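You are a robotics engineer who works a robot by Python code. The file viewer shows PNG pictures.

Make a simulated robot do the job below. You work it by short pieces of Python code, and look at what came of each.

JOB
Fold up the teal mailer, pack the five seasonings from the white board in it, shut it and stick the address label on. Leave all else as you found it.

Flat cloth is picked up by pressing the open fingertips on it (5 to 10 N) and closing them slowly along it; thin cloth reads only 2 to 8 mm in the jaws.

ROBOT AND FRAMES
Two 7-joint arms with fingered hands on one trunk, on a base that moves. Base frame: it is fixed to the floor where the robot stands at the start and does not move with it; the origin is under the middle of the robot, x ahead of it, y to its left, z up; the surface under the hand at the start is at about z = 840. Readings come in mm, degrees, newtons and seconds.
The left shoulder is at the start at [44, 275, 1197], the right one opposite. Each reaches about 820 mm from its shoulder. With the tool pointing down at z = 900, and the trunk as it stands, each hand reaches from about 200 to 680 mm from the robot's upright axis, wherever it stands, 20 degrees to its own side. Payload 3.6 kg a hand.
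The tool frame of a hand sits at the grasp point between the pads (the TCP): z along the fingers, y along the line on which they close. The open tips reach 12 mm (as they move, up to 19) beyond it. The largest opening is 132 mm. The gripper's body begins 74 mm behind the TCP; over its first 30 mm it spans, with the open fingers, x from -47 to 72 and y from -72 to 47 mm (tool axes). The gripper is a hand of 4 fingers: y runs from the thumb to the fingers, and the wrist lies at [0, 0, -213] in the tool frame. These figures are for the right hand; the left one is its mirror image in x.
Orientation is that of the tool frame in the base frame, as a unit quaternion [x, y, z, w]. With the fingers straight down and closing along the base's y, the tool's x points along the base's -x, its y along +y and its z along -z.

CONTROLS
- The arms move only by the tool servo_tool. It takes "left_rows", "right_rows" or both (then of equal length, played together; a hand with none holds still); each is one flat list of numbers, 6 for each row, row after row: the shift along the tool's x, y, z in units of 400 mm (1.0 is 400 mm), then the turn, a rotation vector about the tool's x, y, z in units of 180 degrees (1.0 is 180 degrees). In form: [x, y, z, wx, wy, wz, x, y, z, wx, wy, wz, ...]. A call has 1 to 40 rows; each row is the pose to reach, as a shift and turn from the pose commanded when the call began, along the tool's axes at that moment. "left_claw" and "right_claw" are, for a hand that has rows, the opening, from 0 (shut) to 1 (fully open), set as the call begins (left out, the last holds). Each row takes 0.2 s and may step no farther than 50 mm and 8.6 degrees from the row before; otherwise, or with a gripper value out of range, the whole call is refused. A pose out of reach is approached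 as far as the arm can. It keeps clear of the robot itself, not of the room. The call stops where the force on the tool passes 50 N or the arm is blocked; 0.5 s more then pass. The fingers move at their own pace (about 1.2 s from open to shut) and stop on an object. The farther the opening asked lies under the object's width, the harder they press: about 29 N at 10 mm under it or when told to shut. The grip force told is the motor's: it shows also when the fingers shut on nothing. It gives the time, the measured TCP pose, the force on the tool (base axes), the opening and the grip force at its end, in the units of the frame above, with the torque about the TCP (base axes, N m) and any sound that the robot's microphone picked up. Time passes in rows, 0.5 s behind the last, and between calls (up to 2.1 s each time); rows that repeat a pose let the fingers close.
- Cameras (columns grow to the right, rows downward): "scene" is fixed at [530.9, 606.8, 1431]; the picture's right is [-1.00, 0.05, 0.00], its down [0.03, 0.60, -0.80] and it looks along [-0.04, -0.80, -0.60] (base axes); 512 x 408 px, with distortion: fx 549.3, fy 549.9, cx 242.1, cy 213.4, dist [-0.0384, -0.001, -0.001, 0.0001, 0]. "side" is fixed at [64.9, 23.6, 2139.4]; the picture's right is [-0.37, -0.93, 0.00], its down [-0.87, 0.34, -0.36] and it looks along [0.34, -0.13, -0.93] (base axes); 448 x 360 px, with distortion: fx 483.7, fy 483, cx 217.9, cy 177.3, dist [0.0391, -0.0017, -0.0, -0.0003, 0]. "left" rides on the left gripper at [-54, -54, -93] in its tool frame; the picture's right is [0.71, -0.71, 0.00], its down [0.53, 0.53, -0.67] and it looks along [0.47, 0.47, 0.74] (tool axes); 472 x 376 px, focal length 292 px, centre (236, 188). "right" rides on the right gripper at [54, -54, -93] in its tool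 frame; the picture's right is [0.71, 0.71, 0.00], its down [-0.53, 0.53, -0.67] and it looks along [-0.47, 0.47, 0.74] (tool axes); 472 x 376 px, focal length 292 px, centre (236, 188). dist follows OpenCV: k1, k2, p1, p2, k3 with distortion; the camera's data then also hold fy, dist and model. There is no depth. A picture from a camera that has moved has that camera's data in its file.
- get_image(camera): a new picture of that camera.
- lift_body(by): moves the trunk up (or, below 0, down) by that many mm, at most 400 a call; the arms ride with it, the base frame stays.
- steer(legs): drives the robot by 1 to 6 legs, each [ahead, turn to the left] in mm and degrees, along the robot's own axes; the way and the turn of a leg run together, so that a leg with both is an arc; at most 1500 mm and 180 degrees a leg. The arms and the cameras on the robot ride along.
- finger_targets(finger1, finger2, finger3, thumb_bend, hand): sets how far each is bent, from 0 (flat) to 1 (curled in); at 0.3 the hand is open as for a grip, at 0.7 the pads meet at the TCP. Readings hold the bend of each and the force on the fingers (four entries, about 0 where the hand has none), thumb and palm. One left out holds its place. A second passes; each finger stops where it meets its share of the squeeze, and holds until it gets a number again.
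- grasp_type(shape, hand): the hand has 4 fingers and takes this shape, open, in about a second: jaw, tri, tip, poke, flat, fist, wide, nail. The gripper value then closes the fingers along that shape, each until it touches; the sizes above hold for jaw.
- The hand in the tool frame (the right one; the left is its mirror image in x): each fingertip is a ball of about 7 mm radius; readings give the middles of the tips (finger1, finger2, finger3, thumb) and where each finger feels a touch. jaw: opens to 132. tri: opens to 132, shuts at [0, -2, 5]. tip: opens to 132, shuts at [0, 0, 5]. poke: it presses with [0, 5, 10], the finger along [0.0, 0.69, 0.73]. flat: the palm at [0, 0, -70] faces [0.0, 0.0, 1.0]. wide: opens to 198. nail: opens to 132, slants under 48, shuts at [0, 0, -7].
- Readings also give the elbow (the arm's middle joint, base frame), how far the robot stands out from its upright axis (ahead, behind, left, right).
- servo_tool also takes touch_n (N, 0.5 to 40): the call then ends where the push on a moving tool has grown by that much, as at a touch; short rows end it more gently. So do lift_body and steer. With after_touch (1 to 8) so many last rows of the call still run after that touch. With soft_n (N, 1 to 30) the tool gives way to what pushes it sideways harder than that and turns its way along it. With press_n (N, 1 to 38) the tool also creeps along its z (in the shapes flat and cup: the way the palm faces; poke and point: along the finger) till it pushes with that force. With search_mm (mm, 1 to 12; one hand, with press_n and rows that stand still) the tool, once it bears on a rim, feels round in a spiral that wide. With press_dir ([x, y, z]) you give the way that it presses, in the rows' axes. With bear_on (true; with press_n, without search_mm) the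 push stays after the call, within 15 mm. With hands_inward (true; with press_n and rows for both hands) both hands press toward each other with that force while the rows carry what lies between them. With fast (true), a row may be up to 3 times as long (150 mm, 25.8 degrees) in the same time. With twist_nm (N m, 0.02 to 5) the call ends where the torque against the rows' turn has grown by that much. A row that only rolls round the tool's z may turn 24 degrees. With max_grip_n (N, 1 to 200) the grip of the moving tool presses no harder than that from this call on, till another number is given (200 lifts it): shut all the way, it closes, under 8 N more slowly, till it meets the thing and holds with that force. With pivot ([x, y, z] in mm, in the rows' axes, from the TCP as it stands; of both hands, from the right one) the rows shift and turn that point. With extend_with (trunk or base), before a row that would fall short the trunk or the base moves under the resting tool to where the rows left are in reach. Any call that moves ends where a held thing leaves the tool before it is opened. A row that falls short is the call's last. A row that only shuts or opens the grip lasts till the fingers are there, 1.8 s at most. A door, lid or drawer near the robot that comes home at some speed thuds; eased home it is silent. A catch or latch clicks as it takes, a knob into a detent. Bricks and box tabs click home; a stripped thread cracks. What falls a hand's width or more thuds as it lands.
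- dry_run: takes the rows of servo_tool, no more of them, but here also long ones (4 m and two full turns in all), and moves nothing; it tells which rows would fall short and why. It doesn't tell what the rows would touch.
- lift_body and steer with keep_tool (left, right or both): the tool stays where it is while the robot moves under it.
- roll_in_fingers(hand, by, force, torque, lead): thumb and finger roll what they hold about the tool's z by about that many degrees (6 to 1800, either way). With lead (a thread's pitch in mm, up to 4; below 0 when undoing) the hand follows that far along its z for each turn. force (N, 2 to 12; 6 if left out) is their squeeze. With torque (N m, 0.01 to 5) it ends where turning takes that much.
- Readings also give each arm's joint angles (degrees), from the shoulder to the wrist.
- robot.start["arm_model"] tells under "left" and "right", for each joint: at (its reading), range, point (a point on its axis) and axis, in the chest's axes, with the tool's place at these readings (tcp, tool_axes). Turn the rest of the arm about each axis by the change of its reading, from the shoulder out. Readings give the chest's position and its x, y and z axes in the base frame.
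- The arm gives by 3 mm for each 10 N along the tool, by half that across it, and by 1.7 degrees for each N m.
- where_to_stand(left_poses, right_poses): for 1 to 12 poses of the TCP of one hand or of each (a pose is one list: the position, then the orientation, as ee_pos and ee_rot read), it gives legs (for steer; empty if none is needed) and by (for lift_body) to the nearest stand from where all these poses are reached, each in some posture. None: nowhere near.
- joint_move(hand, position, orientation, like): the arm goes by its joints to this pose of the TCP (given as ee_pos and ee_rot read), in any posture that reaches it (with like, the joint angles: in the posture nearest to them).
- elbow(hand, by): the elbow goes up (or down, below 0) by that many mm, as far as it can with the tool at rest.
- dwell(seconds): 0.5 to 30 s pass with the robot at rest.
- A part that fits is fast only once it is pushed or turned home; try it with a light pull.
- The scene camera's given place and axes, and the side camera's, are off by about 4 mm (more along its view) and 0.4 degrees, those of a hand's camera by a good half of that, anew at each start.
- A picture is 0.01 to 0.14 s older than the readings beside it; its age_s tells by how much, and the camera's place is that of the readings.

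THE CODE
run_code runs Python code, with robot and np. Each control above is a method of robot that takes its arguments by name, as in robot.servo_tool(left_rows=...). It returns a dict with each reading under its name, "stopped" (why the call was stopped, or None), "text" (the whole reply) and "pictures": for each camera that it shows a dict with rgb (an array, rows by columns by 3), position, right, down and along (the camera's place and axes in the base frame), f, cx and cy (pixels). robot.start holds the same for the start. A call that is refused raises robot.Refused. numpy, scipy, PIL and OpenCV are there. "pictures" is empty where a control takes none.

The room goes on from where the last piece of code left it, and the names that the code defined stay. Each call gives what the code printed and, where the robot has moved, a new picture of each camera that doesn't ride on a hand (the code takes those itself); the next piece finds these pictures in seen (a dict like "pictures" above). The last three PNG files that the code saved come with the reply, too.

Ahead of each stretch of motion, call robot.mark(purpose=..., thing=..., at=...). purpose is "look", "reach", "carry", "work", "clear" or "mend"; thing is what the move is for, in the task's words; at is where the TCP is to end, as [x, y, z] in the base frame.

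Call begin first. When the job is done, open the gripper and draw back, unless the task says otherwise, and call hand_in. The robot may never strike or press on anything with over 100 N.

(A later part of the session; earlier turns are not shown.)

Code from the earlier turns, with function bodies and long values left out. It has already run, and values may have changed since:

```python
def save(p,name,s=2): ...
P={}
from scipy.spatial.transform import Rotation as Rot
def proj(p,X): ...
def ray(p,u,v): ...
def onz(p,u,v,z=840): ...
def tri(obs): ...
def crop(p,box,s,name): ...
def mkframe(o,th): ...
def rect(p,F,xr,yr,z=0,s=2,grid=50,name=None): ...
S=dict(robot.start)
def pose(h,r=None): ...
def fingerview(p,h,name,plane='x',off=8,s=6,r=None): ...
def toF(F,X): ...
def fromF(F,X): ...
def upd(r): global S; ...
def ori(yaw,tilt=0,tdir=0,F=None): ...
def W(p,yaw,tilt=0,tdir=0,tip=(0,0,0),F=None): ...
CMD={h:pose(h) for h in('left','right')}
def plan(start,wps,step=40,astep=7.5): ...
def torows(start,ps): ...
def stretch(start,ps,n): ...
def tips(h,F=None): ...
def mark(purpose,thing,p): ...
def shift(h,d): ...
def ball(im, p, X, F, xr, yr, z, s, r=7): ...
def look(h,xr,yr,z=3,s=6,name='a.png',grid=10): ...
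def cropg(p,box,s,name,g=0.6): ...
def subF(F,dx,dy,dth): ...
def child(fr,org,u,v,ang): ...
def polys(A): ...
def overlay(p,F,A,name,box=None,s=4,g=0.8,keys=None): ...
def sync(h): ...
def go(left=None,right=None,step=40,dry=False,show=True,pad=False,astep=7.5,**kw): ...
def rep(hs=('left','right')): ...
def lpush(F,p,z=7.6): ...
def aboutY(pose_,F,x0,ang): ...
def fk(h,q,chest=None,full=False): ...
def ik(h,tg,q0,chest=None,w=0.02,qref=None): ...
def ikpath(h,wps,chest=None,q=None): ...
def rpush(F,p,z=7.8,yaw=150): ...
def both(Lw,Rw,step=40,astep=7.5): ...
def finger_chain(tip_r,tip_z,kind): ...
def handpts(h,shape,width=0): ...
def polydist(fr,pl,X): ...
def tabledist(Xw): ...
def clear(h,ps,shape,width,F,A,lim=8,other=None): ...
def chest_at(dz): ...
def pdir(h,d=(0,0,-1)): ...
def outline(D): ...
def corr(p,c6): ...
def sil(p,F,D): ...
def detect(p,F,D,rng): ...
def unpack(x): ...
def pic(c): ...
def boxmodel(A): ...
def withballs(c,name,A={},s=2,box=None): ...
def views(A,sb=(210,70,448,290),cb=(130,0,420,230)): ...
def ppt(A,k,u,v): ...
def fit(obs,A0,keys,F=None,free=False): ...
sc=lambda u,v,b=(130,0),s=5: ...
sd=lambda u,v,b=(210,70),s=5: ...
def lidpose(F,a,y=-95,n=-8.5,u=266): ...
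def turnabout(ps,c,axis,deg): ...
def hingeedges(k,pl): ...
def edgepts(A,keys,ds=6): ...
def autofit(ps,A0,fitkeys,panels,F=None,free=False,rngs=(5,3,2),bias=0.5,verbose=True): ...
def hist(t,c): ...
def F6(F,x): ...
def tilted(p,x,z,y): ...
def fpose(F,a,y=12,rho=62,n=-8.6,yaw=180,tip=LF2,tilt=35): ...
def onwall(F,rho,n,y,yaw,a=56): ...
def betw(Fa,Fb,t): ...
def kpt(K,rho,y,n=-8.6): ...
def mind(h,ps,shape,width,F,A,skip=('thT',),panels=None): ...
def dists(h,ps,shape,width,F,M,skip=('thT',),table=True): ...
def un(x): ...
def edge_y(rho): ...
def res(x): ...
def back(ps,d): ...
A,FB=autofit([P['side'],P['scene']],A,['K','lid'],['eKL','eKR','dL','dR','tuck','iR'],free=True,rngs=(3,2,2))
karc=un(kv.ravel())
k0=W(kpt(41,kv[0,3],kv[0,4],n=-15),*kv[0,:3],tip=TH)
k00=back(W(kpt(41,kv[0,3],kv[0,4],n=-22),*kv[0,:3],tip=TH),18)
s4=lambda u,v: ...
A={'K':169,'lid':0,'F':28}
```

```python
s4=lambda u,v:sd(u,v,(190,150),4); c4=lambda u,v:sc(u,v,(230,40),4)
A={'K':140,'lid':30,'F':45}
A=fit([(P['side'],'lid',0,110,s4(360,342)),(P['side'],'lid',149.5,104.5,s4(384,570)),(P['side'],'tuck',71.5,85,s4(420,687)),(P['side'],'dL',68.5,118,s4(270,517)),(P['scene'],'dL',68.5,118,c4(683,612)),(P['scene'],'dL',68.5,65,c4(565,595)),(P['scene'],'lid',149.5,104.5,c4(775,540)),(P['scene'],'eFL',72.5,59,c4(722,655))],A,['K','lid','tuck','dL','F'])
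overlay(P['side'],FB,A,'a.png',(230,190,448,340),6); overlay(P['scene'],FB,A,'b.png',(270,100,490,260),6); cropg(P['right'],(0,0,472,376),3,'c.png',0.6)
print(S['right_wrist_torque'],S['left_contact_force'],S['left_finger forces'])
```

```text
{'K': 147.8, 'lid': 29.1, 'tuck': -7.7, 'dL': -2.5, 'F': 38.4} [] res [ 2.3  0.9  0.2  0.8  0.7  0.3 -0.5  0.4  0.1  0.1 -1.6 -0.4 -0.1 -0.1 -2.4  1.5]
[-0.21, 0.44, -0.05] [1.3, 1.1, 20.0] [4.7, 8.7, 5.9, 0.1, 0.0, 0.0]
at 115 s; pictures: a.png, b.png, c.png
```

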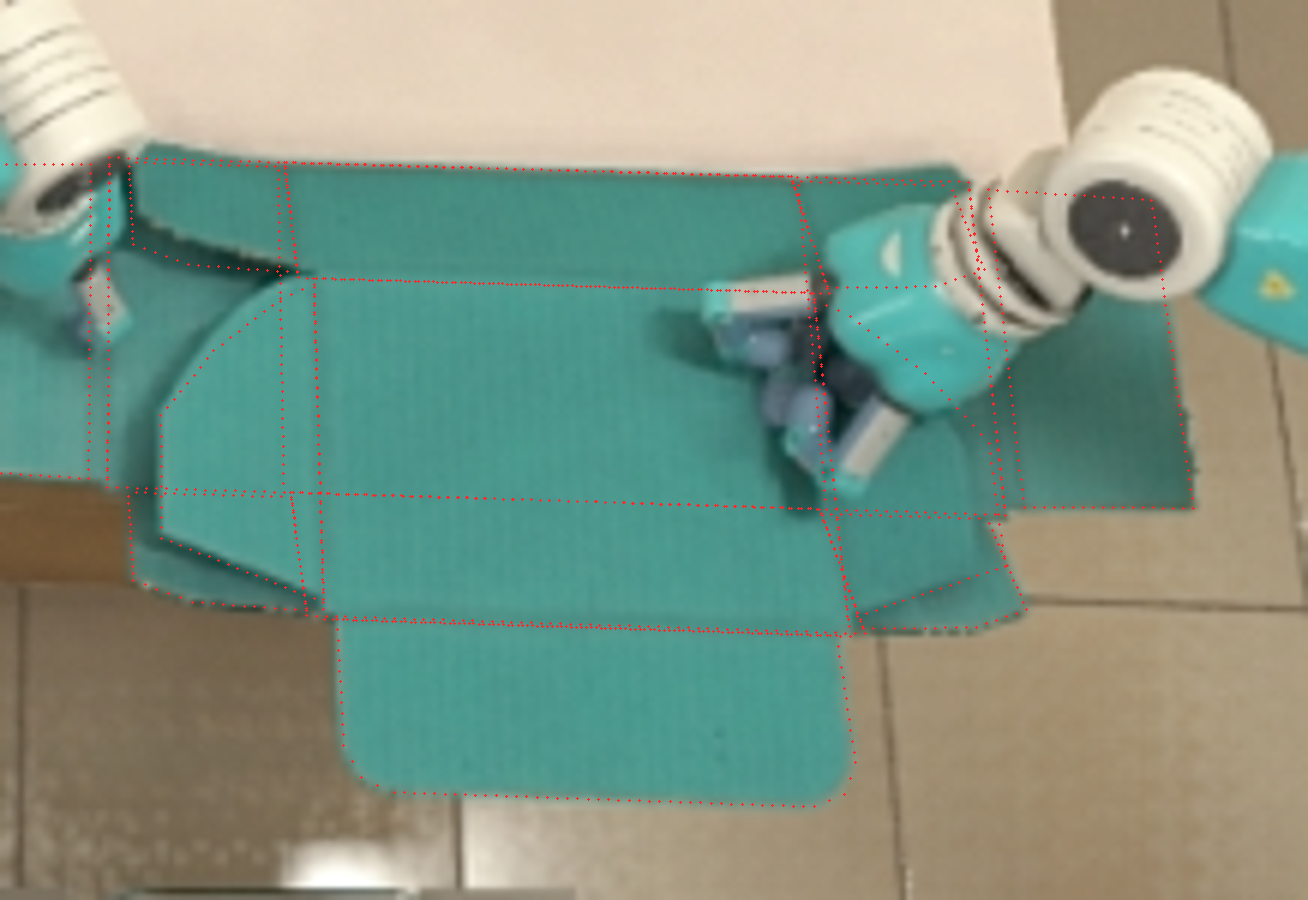

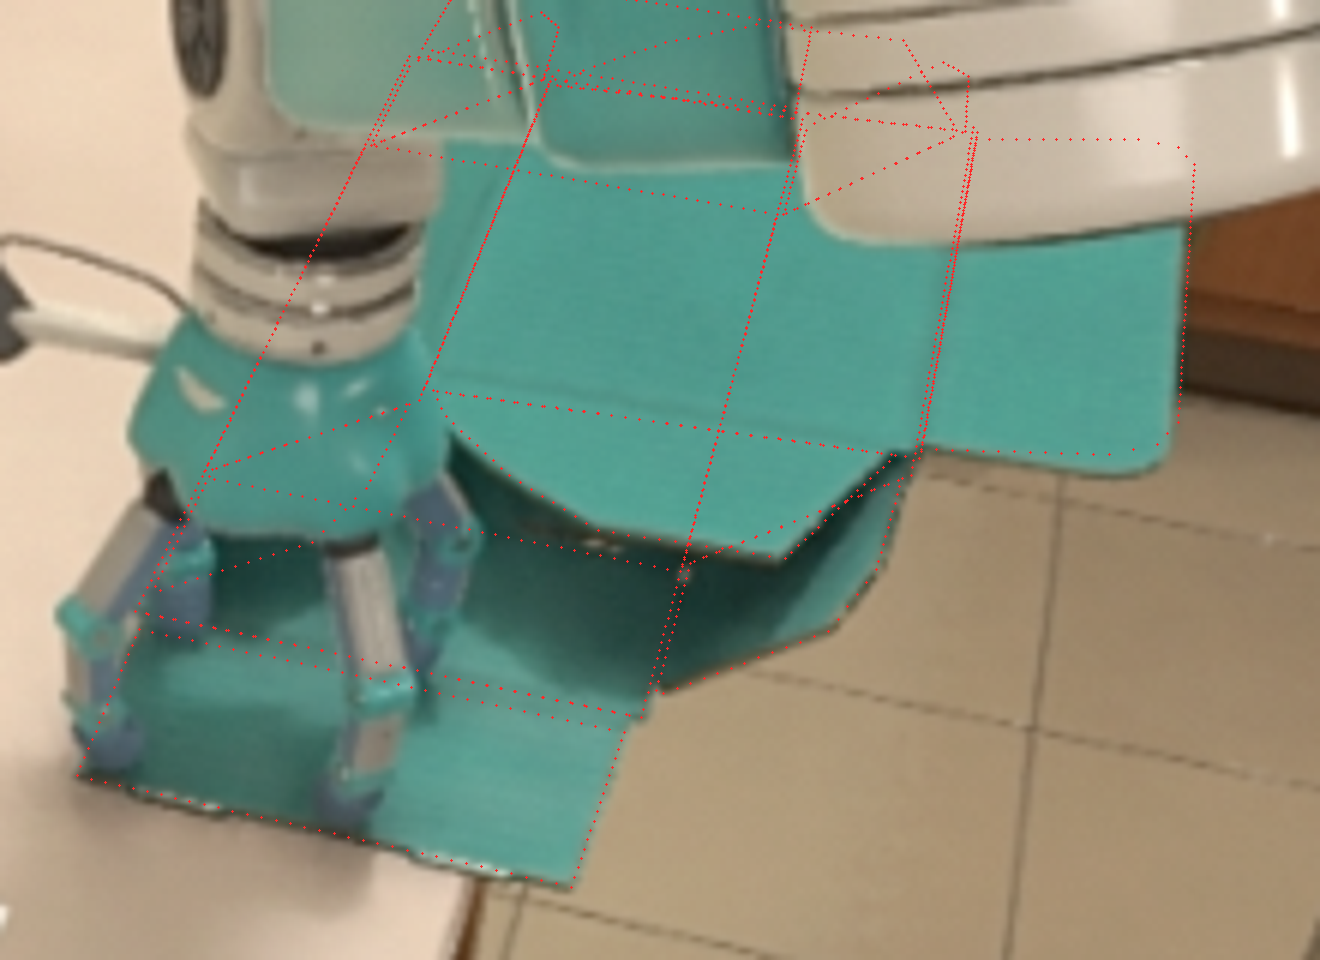

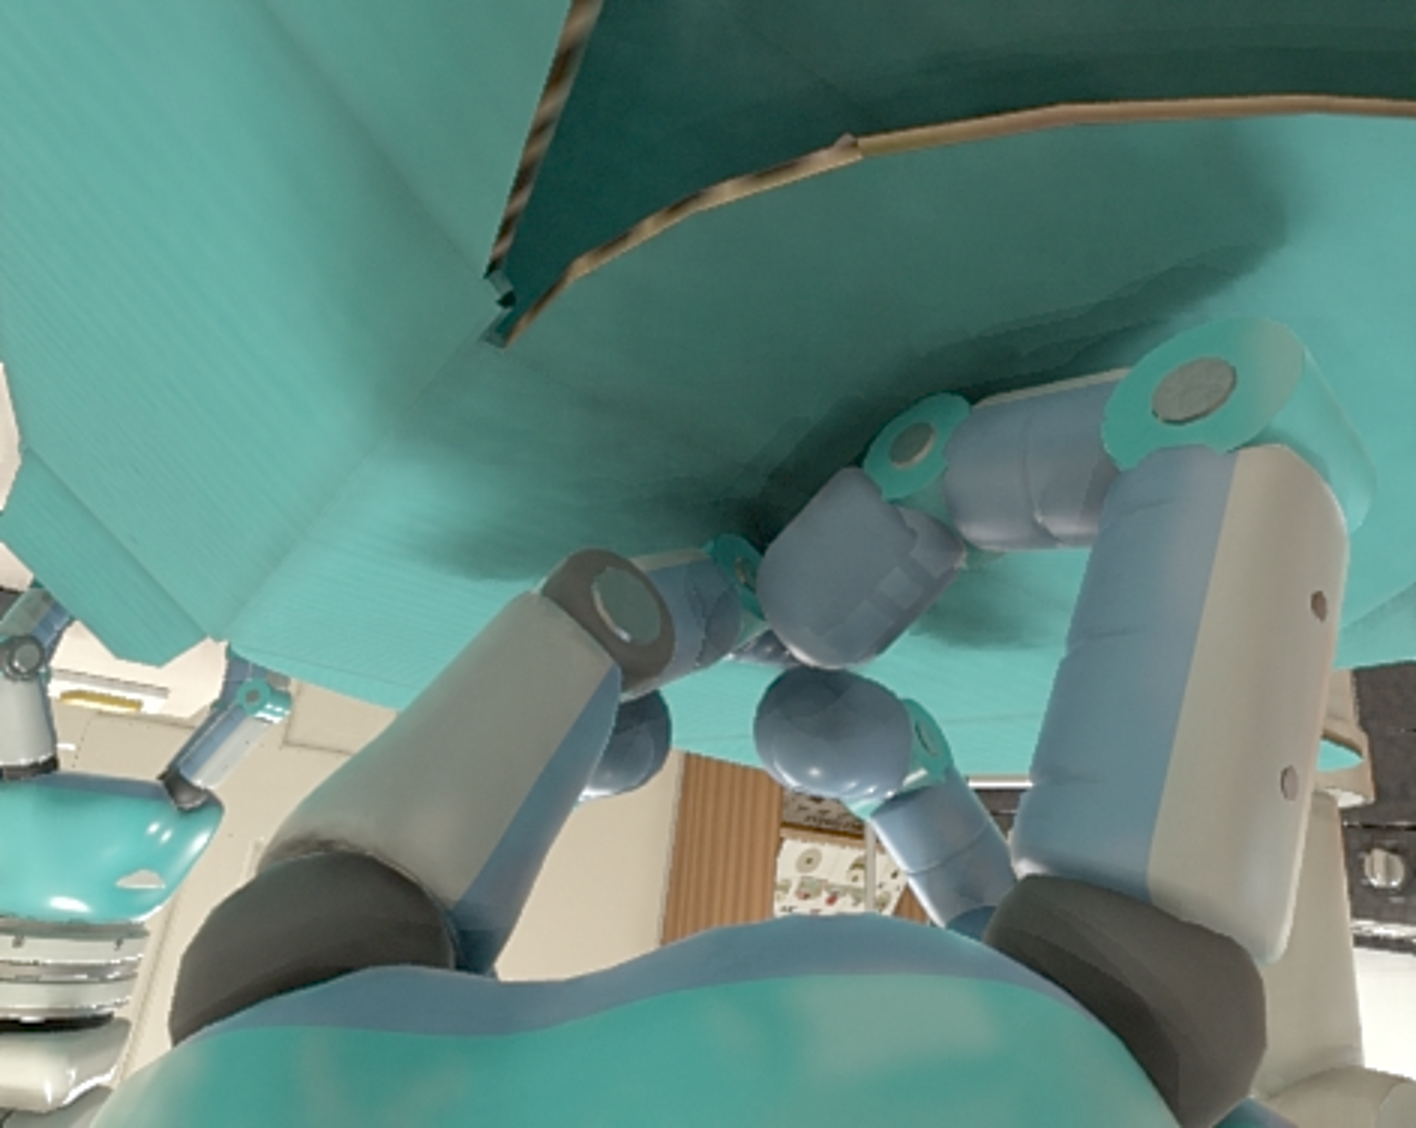

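```python
ex=back(karc[3],40)
mark('clear','teal mailer: let the back wall rise',ex[0])
r=go(right=[karc[8],karc[7],karc[6],karc[5],karc[4],karc[3],ex],step=32)
A={'K':80,'lid':10,'F':50}
pic('side');pic('scene');pic('right')
A=autofit([P['side'],P['scene']],A,['K','lid'],['eKL','eKR','dL','dR','tuck'],rngs=(10,6,3,2))
overlay(P['side'],FB,A,'a.png',(210,100,448,320),5); overlay(P['scene'],FB,A,'b.png',(220,0,480,260),5); withballs('right','c.png',A)
```

```text
t 118.6 stopped None
right tcpB [ 106.7 -210.1  181.2] F_B [-0.3  0.4  0.6] w 0.0 ff [0.0, 0.0, 0.0, 0.0, 0.0, 0.0] err [-1.6 -2.8 -6.4] roterr [-0.  -0.3  0.4]
   tips [[103.5, -242.8, 176.5], [94.6, -233.3, 200.9], [119.7, -226.3, 206.6], [105.6, -205.5, 179.3]] q [61.3, 45.1, -57.3, 32.9, -36.2, 95.8, 15.6]
{'K': 82.9, 'lid': 9.8} [] [11, 14] rms 0.91
at 119 s; pictures: scene, side, a.png, b.png, c.png
```

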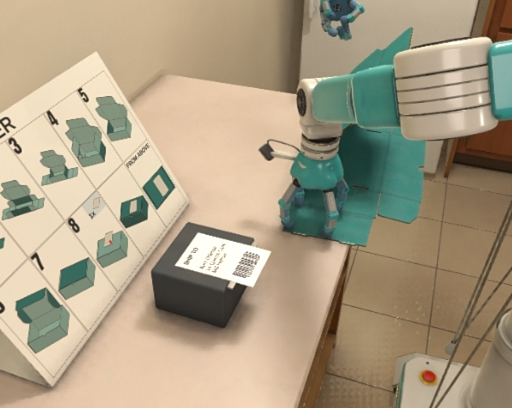

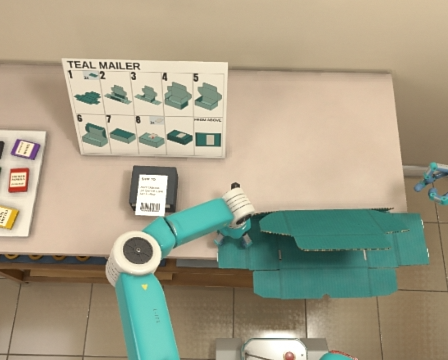

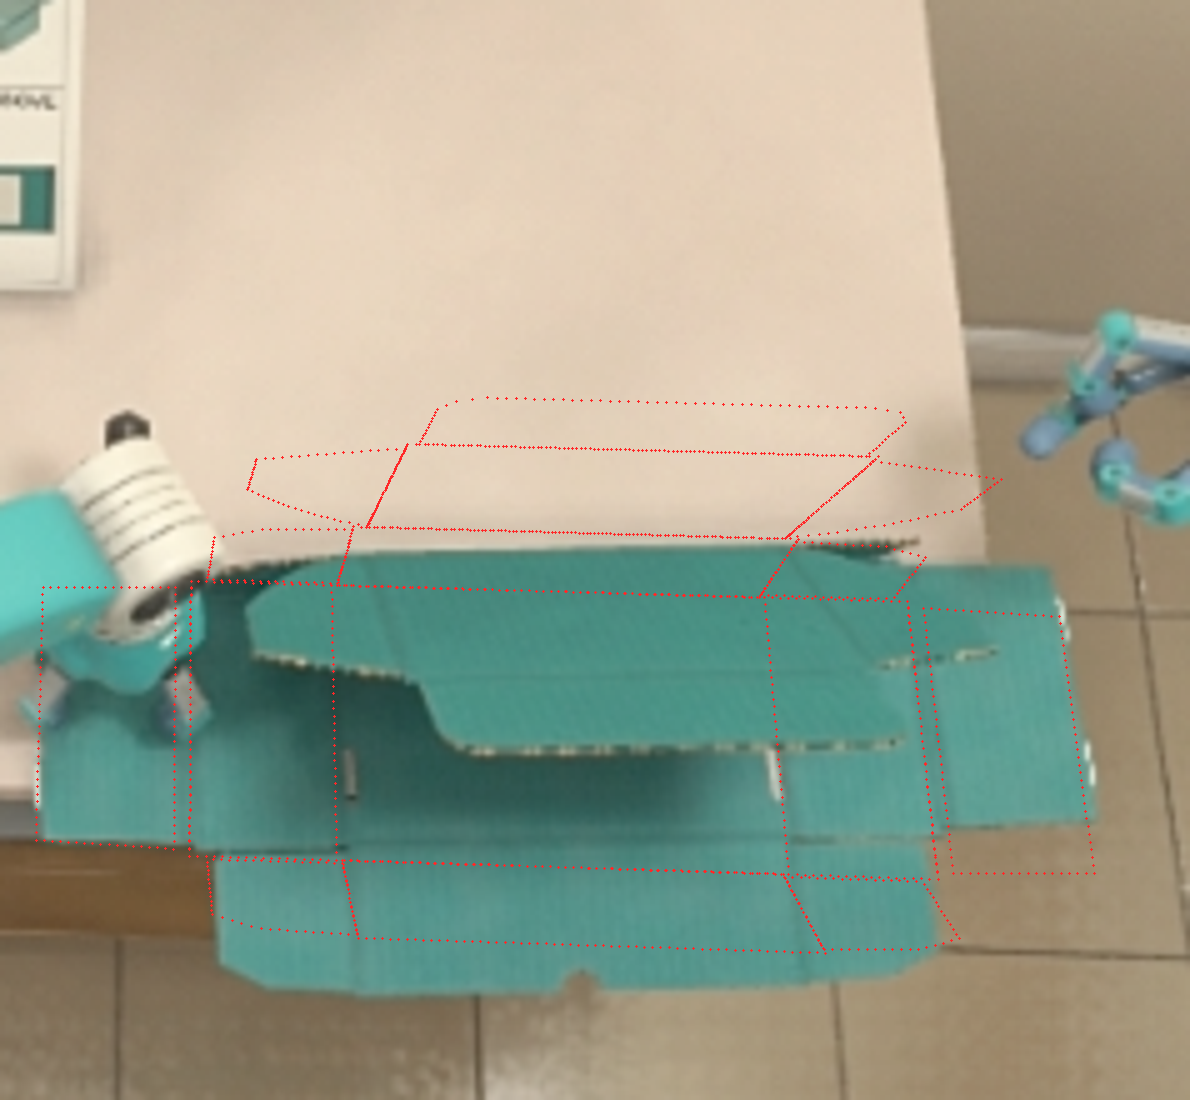

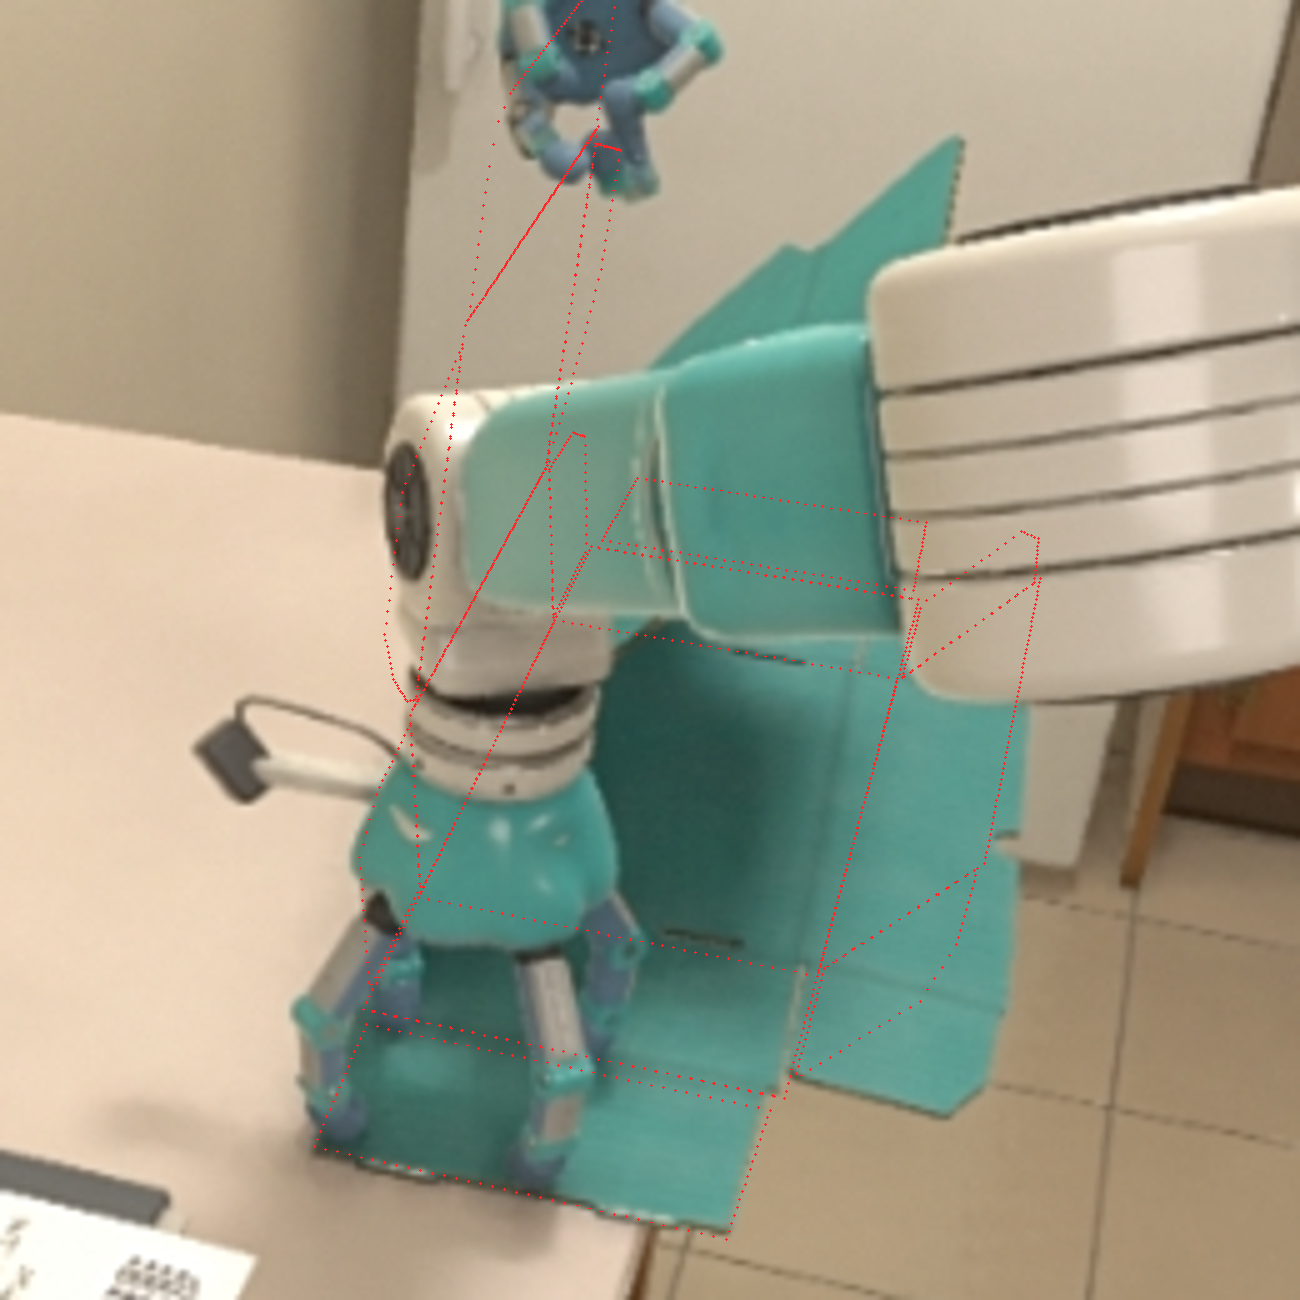

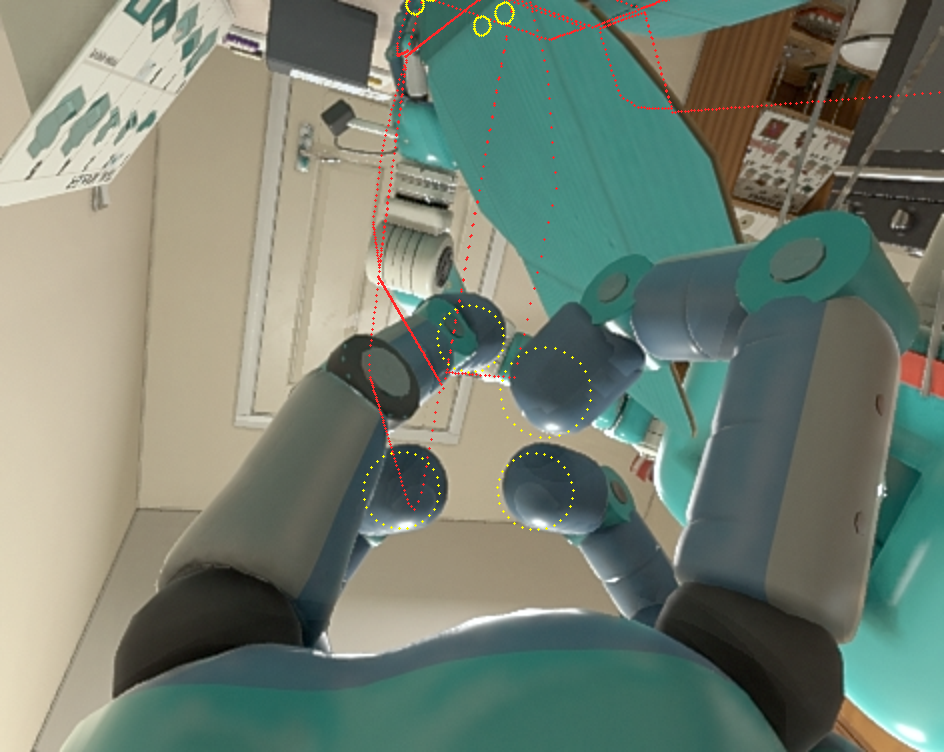

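```python
s5=lambda u,v:sd(u,v,(210,100),5); c5=lambda u,v:sc(u,v,(220,0),5)
A={'K':105,'lid':15,'F':0}
A,FB=fit([(P['side'],'lid',149.5,104.5,s5(420,683)),(P['side'],'tuck',71.5,85,s5(470,752)),(P['side'],'tuck',71.5,-85,s5(895,743)),(P['side'],'dL',68.5,118,s5(253,655)),(P['side'],'dR',68.5,118,s5(997,651)),(P['side'],'dL',68.5,65,s5(246,607)),
 (P['side'],'iR',74,70.5,s5(1052,568)),(P['side'],'iR',74,-70.5,s5(1095,820)),(P['side'],'iL',74,-70.5,s5(38,838)),(P['scene'],'iL',74,-70.5,c5(729,1229)),(P['scene'],'iL',74,70.5,c5(316,1152)),(P['scene'],'eFL',72.5,59,c5(950,1115)),(P['scene'],'F',77,117,c5(1003,1013)),(P['side'],'F',77,117,s5(358,995)),(P['scene'],'tuck',71.5,-85,c5(962,140)),(P['scene'],'dR',68.5,118,c5(788,245))],A,['K','lid','F'],free=True)
A,FB=autofit([P['side'],P['scene']],A,['K','lid','tuck','F'],['eFL','eFR','F','dR','tuck','iR','iL'],free=True,rngs=(3,2,2))
overlay(P['side'],FB,A,'a.png',(210,180,448,320),6); overlay(P['scene'],FB,A,'b.png',(220,0,480,260),5); withballs('right','c.png',A)
print(tips('left'))
```

```text
{'K': 101.7, 'lid': 28.2, 'F': -4.6} [13.1 -0.1  2.7] res [-0.2 -0.1  4.   0.1 -3.6  0.7  0.3  0.3  0.4 -1.3 -0.3  0.9 -0.9  0.6 -0.3  0.8  1.   0.5 -0.2  0.7 -0.8 -0.1 -1.1  0.2  0.6 -0.2 -0.1 -0.1  0.6 -0.3 -0.7
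 -1.6]
{'K': 104.0, 'lid': 26.6, 'tuck': -5.1, 'F': -5.4} [1.2 0.3 0.1] [105, 126] rms 0.43
[[ 62.8 271.4  11. ]
 [ -1.2 275.   10.2]
 [ -5.3 211.7  10.3]
 [ 58.8 207.9  11.1]]
at 119 s; pictures: a.png, b.png, c.png
```

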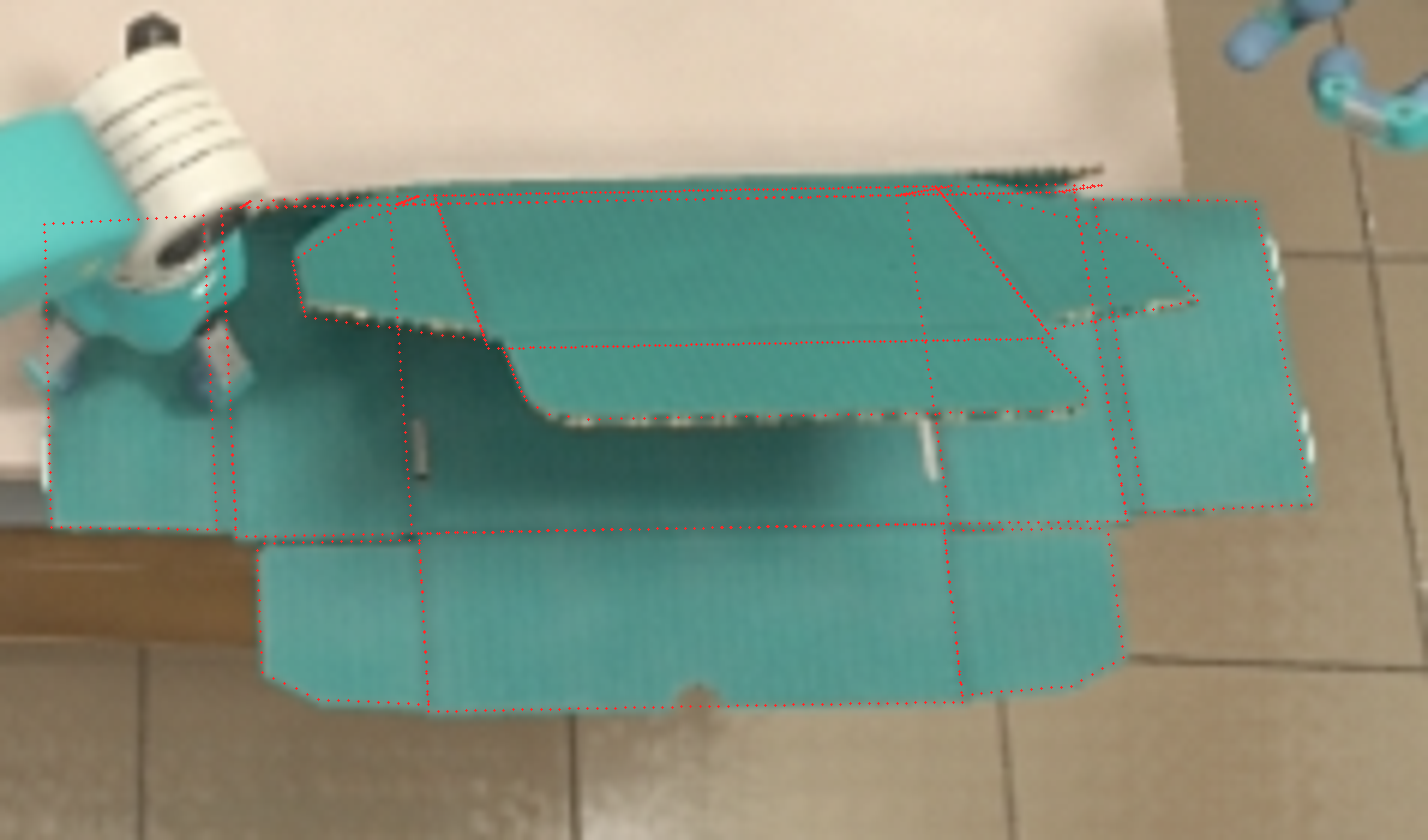

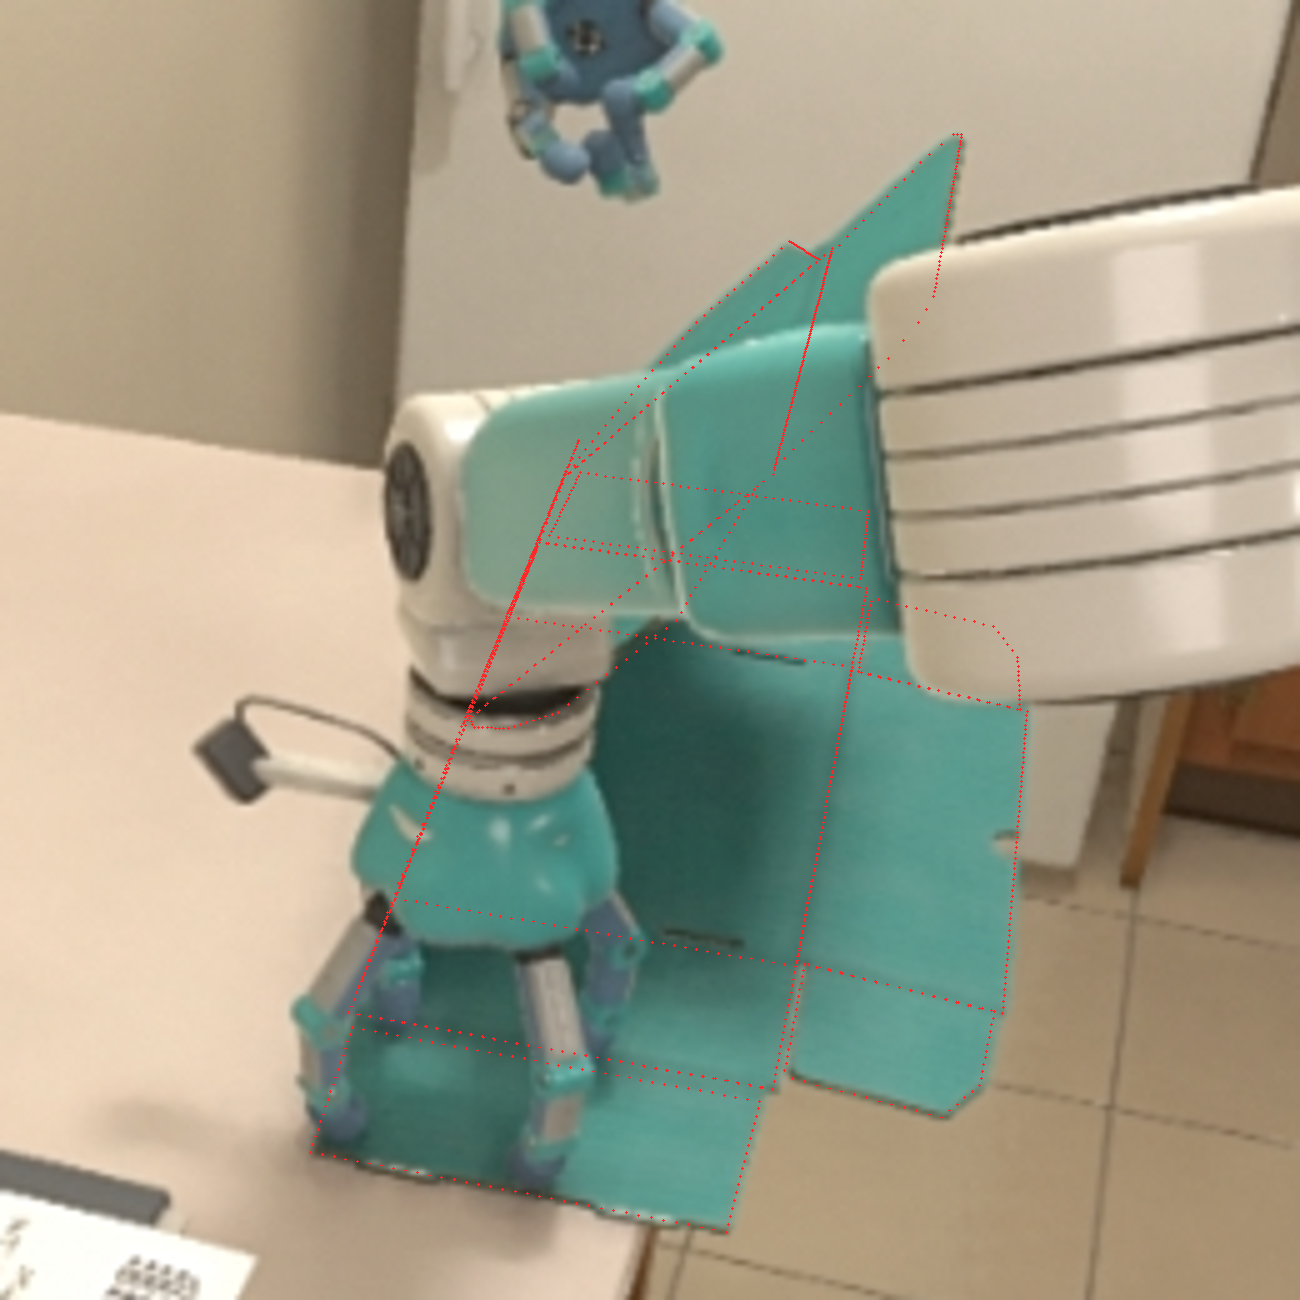

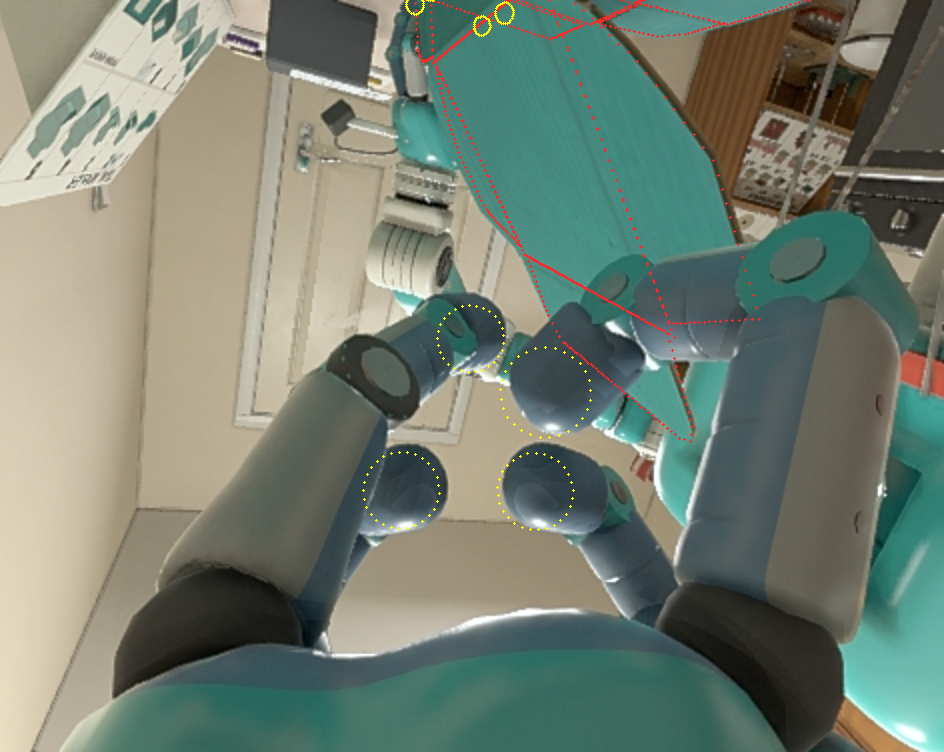

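```python
sync('right')
def couple(K,lid,s,y=-130,v=80,yawoff=0,pitch=10):
    o,U,V,N=boxmodel({'K':K,'lid':lid})['lid'][0]; a=np.radians(s); e=np.cos(a)*U+np.sin(a)*N
    z=np.array([0,1.,0]); R=np.stack([np.cross(e,z),e,z],1)
    R=Rot.from_euler('z',-yawoff,degrees=True).as_matrix()@Rot.from_euler('x',-pitch,degrees=True).as_matrix()@R
    p=o+v*U+np.array([0,y,0])
    return fromF(FB,p-R@[0,0,5]),FB[1]@R
cs=[(103,27,40,-215,0),(103,27,36,-130,0),(103,27,14,-130,0),(95,16,14,-130,0),(88,4,14,-130,2),(82,-8,14,-130,5),(77,-19,14,-130,8)]
cw=[couple(K,l,s,y,yawoff=yo) for K,l,s,y,yo in cs]
for c_,w_ in zip(cs,cw): print(c_,np.round(toF(FB,w_[0])),clear('right',w_,'jaw',60,FB,{'K':c_[0],'lid':c_[1]},10))
ikpath('right',cw); go(right=cw,dry=True)
for p_ in plan(CMD['right'],cw[:1],25): print(clear('right',p_,'jaw',132,FB,A,15))
```

```text
(103, 27, 40, -215, 0) [   8. -220.  139.] 
(103, 27, 36, -130, 0) [   8. -135.  139.] 
(103, 27, 14, -130, 0) [   8. -135.  139.] dR/f2b:-1 dR/f2c:0 dR/f2T:1 dR/thT:1 dR/f2a:2 dR/thc:2 dR/thb:3
(95, 16, 14, -130, 0) [  41. -135.  154.] dR/f2b:0 dR/f2T:1 dR/f2c:1 dR/thT:1 dR/thc:2 dR/f2a:3 dR/thb:3
(88, 4, 14, -130, 2) [  76. -135.  160.] dR/f2T:0 dR/thT:0 dR/f2c:1 dR/thb:1 dR/thc:1 dR/f2b:2 dR/f2a:6
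(82, -8, 14, -130, 5) [ 109. -135.  156.] dR/thb:-2 dR/thc:-1 dR/f2T:0 dR/thT:0 dR/f2c:2 dR/f2b:3 dR/tha:7
(77, -19, 14, -130, 8) [ 136. -135.  146.] dR/thb:-4 dR/thc:-2 dR/thT:-1 dR/f2T:0 dR/f2c:2 dR/f2b:4 dR/tha:6
0 [ 40.  57. -53.  61. -22.  80.  -9.] err 0 0 elbow [-379. -476.  284.]
1 [ 41.  55. -57.  73. -22.  65.  -3.] err 0 0 elbow [-369. -466.  279.]
2 [ 44.  56. -62.  73. -17.  64.  17.] err 0 0 elbow [-364. -468.  290.]
3 [ 51.  53. -67.  65. -14.  68.  36.] err 0 0 elbow [-337. -449.  303.]
4 [ 56.  49. -70.  55. -10.  71.  54.] err 0 0 elbow [-313. -425.  308.]
5 [ 59.  43. -73.  43.  -8.  74.  71.] err 0 0 elbow [-294. -396.  306.]
6 [ 61.  35. -74.  26.  -6.  79.  86.] err 0 0 elbow [-276. -353.  297.]
22 rows every row is in reach []
at 119 s; pictures: scene, side
```

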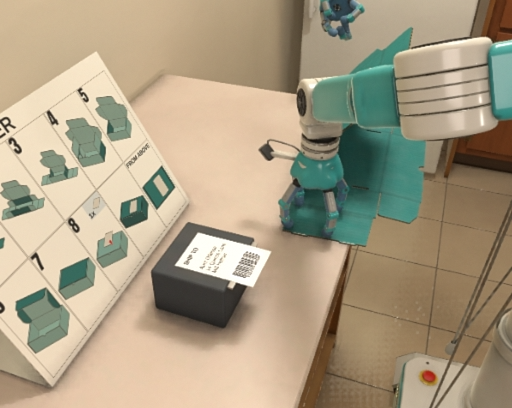

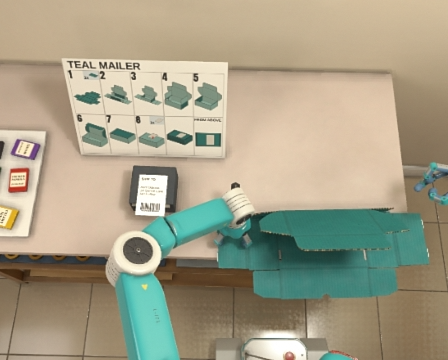

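```python
cs=[(103,27,40,-212,0),(103,27,36,-130,0),(101,25,15,-130,0),(95,15,14,-130,0),(89,3,14,-130,1),(85,-9,14,-130,3),(82,-20,14,-130,4)]
cw=[couple(K,l,s,y,yawoff=yo) for K,l,s,y,yo in cs]
mark('reach','teal mailer: lid, by its right dust flap',cw[1][0])
upd(robot.grasp_type(shape='jaw',hand='right'))
go(left=[CMD['left']]*2,press_n=31,press_dir=pdir('left'),bear_on=True)
sync('right')
go(right=[cw[0]+(25,),cw[1]+(25,)],right_claw=60/132)
pic('right'); withballs('right','c.png',A)
```

```text
t 120.4 stopped None
left tcpB [ 28.9 241.5  15.6] F_B [ 0.9  3.9 31.1] w 76.6 ff [7.7, 10.5, 12.4, 0.1, 0.5, 0.0] err [0.1 0.6 9.3] roterr [0. 0. 0.]
   tips [[61.4, 270.6, 10.3], [-0.9, 275.3, 10.3], [-5.1, 212.0, 10.8], [59.1, 208.2, 11.4]] q [74.4, 37.1, -93.6, 80.5, -94.7, 63.7, 12.0]
  >> left_touch: [[-45.2, -0.5, 12.4], [-0.4, 45.5, 13.0], [45.8, 0.2, 12.8], [7.1, -61.0, -38.7]]
t 122.5 stopped None
right tcpB [   7.6 -133.7  140.3] F_B [0.9 0.8 0.7] w 58.4 ff [0.0, 0.0, 0.0, 0.0, 0.0, 0.0] err [-0.   1.2  1.2] roterr [ 0.1 -0.2 -0.1]
   tips [[-1.0, -134.9, 105.1], [-27.7, -126.3, 148.4], [16.0, -122.9, 173.3], [42.6, -130.3, 131.0]] q [37.8, 52.1, -49.1, 73.0, -28.8, 67.1, 1.8]
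at 122 s; pictures: scene, side, c.png
```

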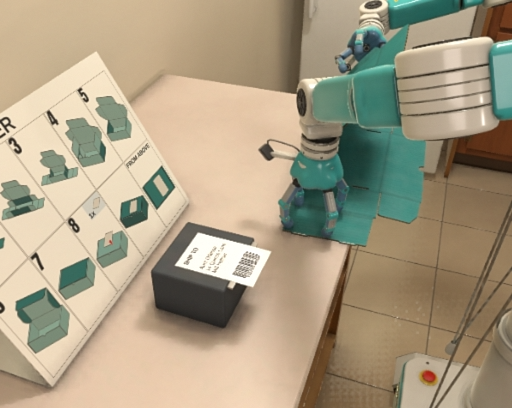

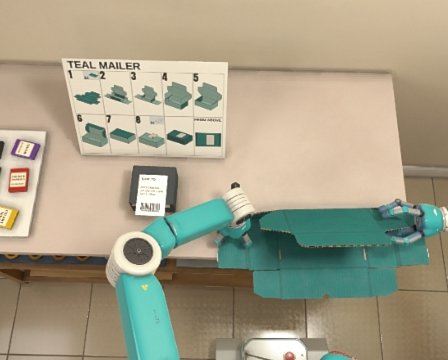

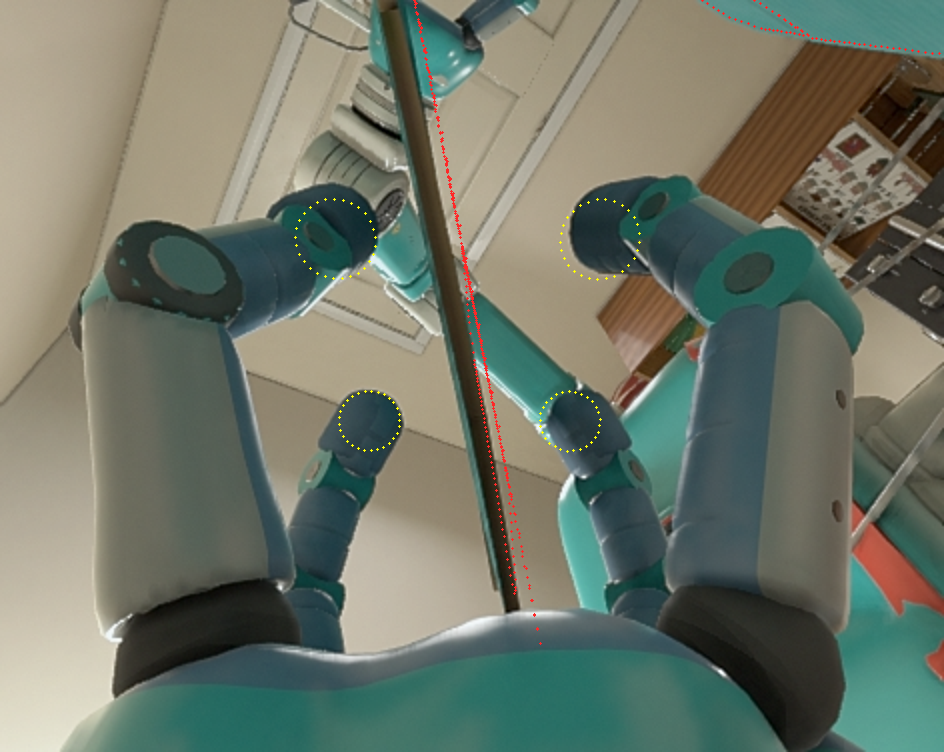

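```python
mark('work','teal mailer: bend the lid back straight',cw[-1][0])
go(right=cw[2:],step=18)
A.update(K=82,lid=-20,tuck=-4)
pic('side');pic('scene');pic('right')
overlay(P['side'],FB,A,'a.png',(210,100,448,320),5); overlay(P['scene'],FB,A,'b.png',(220,0,480,260),5); withballs('right','c.png',A)
rep(['left'])
```

```text
t 126.0 stopped None
right tcpB [ 126.8 -134.7  151.3] F_B [ 2.5 -0.1  1.9] w 58.8 ff [0.1, 2.6, 0.1, 0.1, 4.0, 0.0] err [2.3 0.2 1.7] roterr [ 0.  -0.1 -0.4]
   tips [[91.8, -125.6, 158.6], [137.2, -124.5, 186.3], [161.3, -133.9, 142.1], [118.8, -133.9, 115.7]] q [60.9, 33.6, -67.7, 23.6, -13.5, 84.0, 83.1]
  >> right_touch: [-, [-5.4, 36.8, 5.1], -, [4.8, -34.7, 5.9]]
t 126.0 stopped None
left tcpB [ 28.8 241.2  15.5] F_B [ 0.3  3.2 31. ] w 76.4 ff [8.0, 9.6, 12.7, 0.0, 0.0, 0.1] err [0.  0.3 9.2] roterr [ 0.2 -0.1 -0.4]
   tips [[61.5, 270.1, 10.4], [-0.8, 275.2, 10.3], [-5.3, 212.0, 10.5], [58.8, 207.8, 11.2]] q [74.4, 36.9, -93.8, 80.5, -94.9, 63.7, 11.9]
  >> left_touch: [[-45.8, -0.2, 12.5], [-0.1, 46.0, 12.5], [46.1, -0.2, 14.2], -]
at 126 s; pictures: scene, side, a.png, b.png, c.png
```

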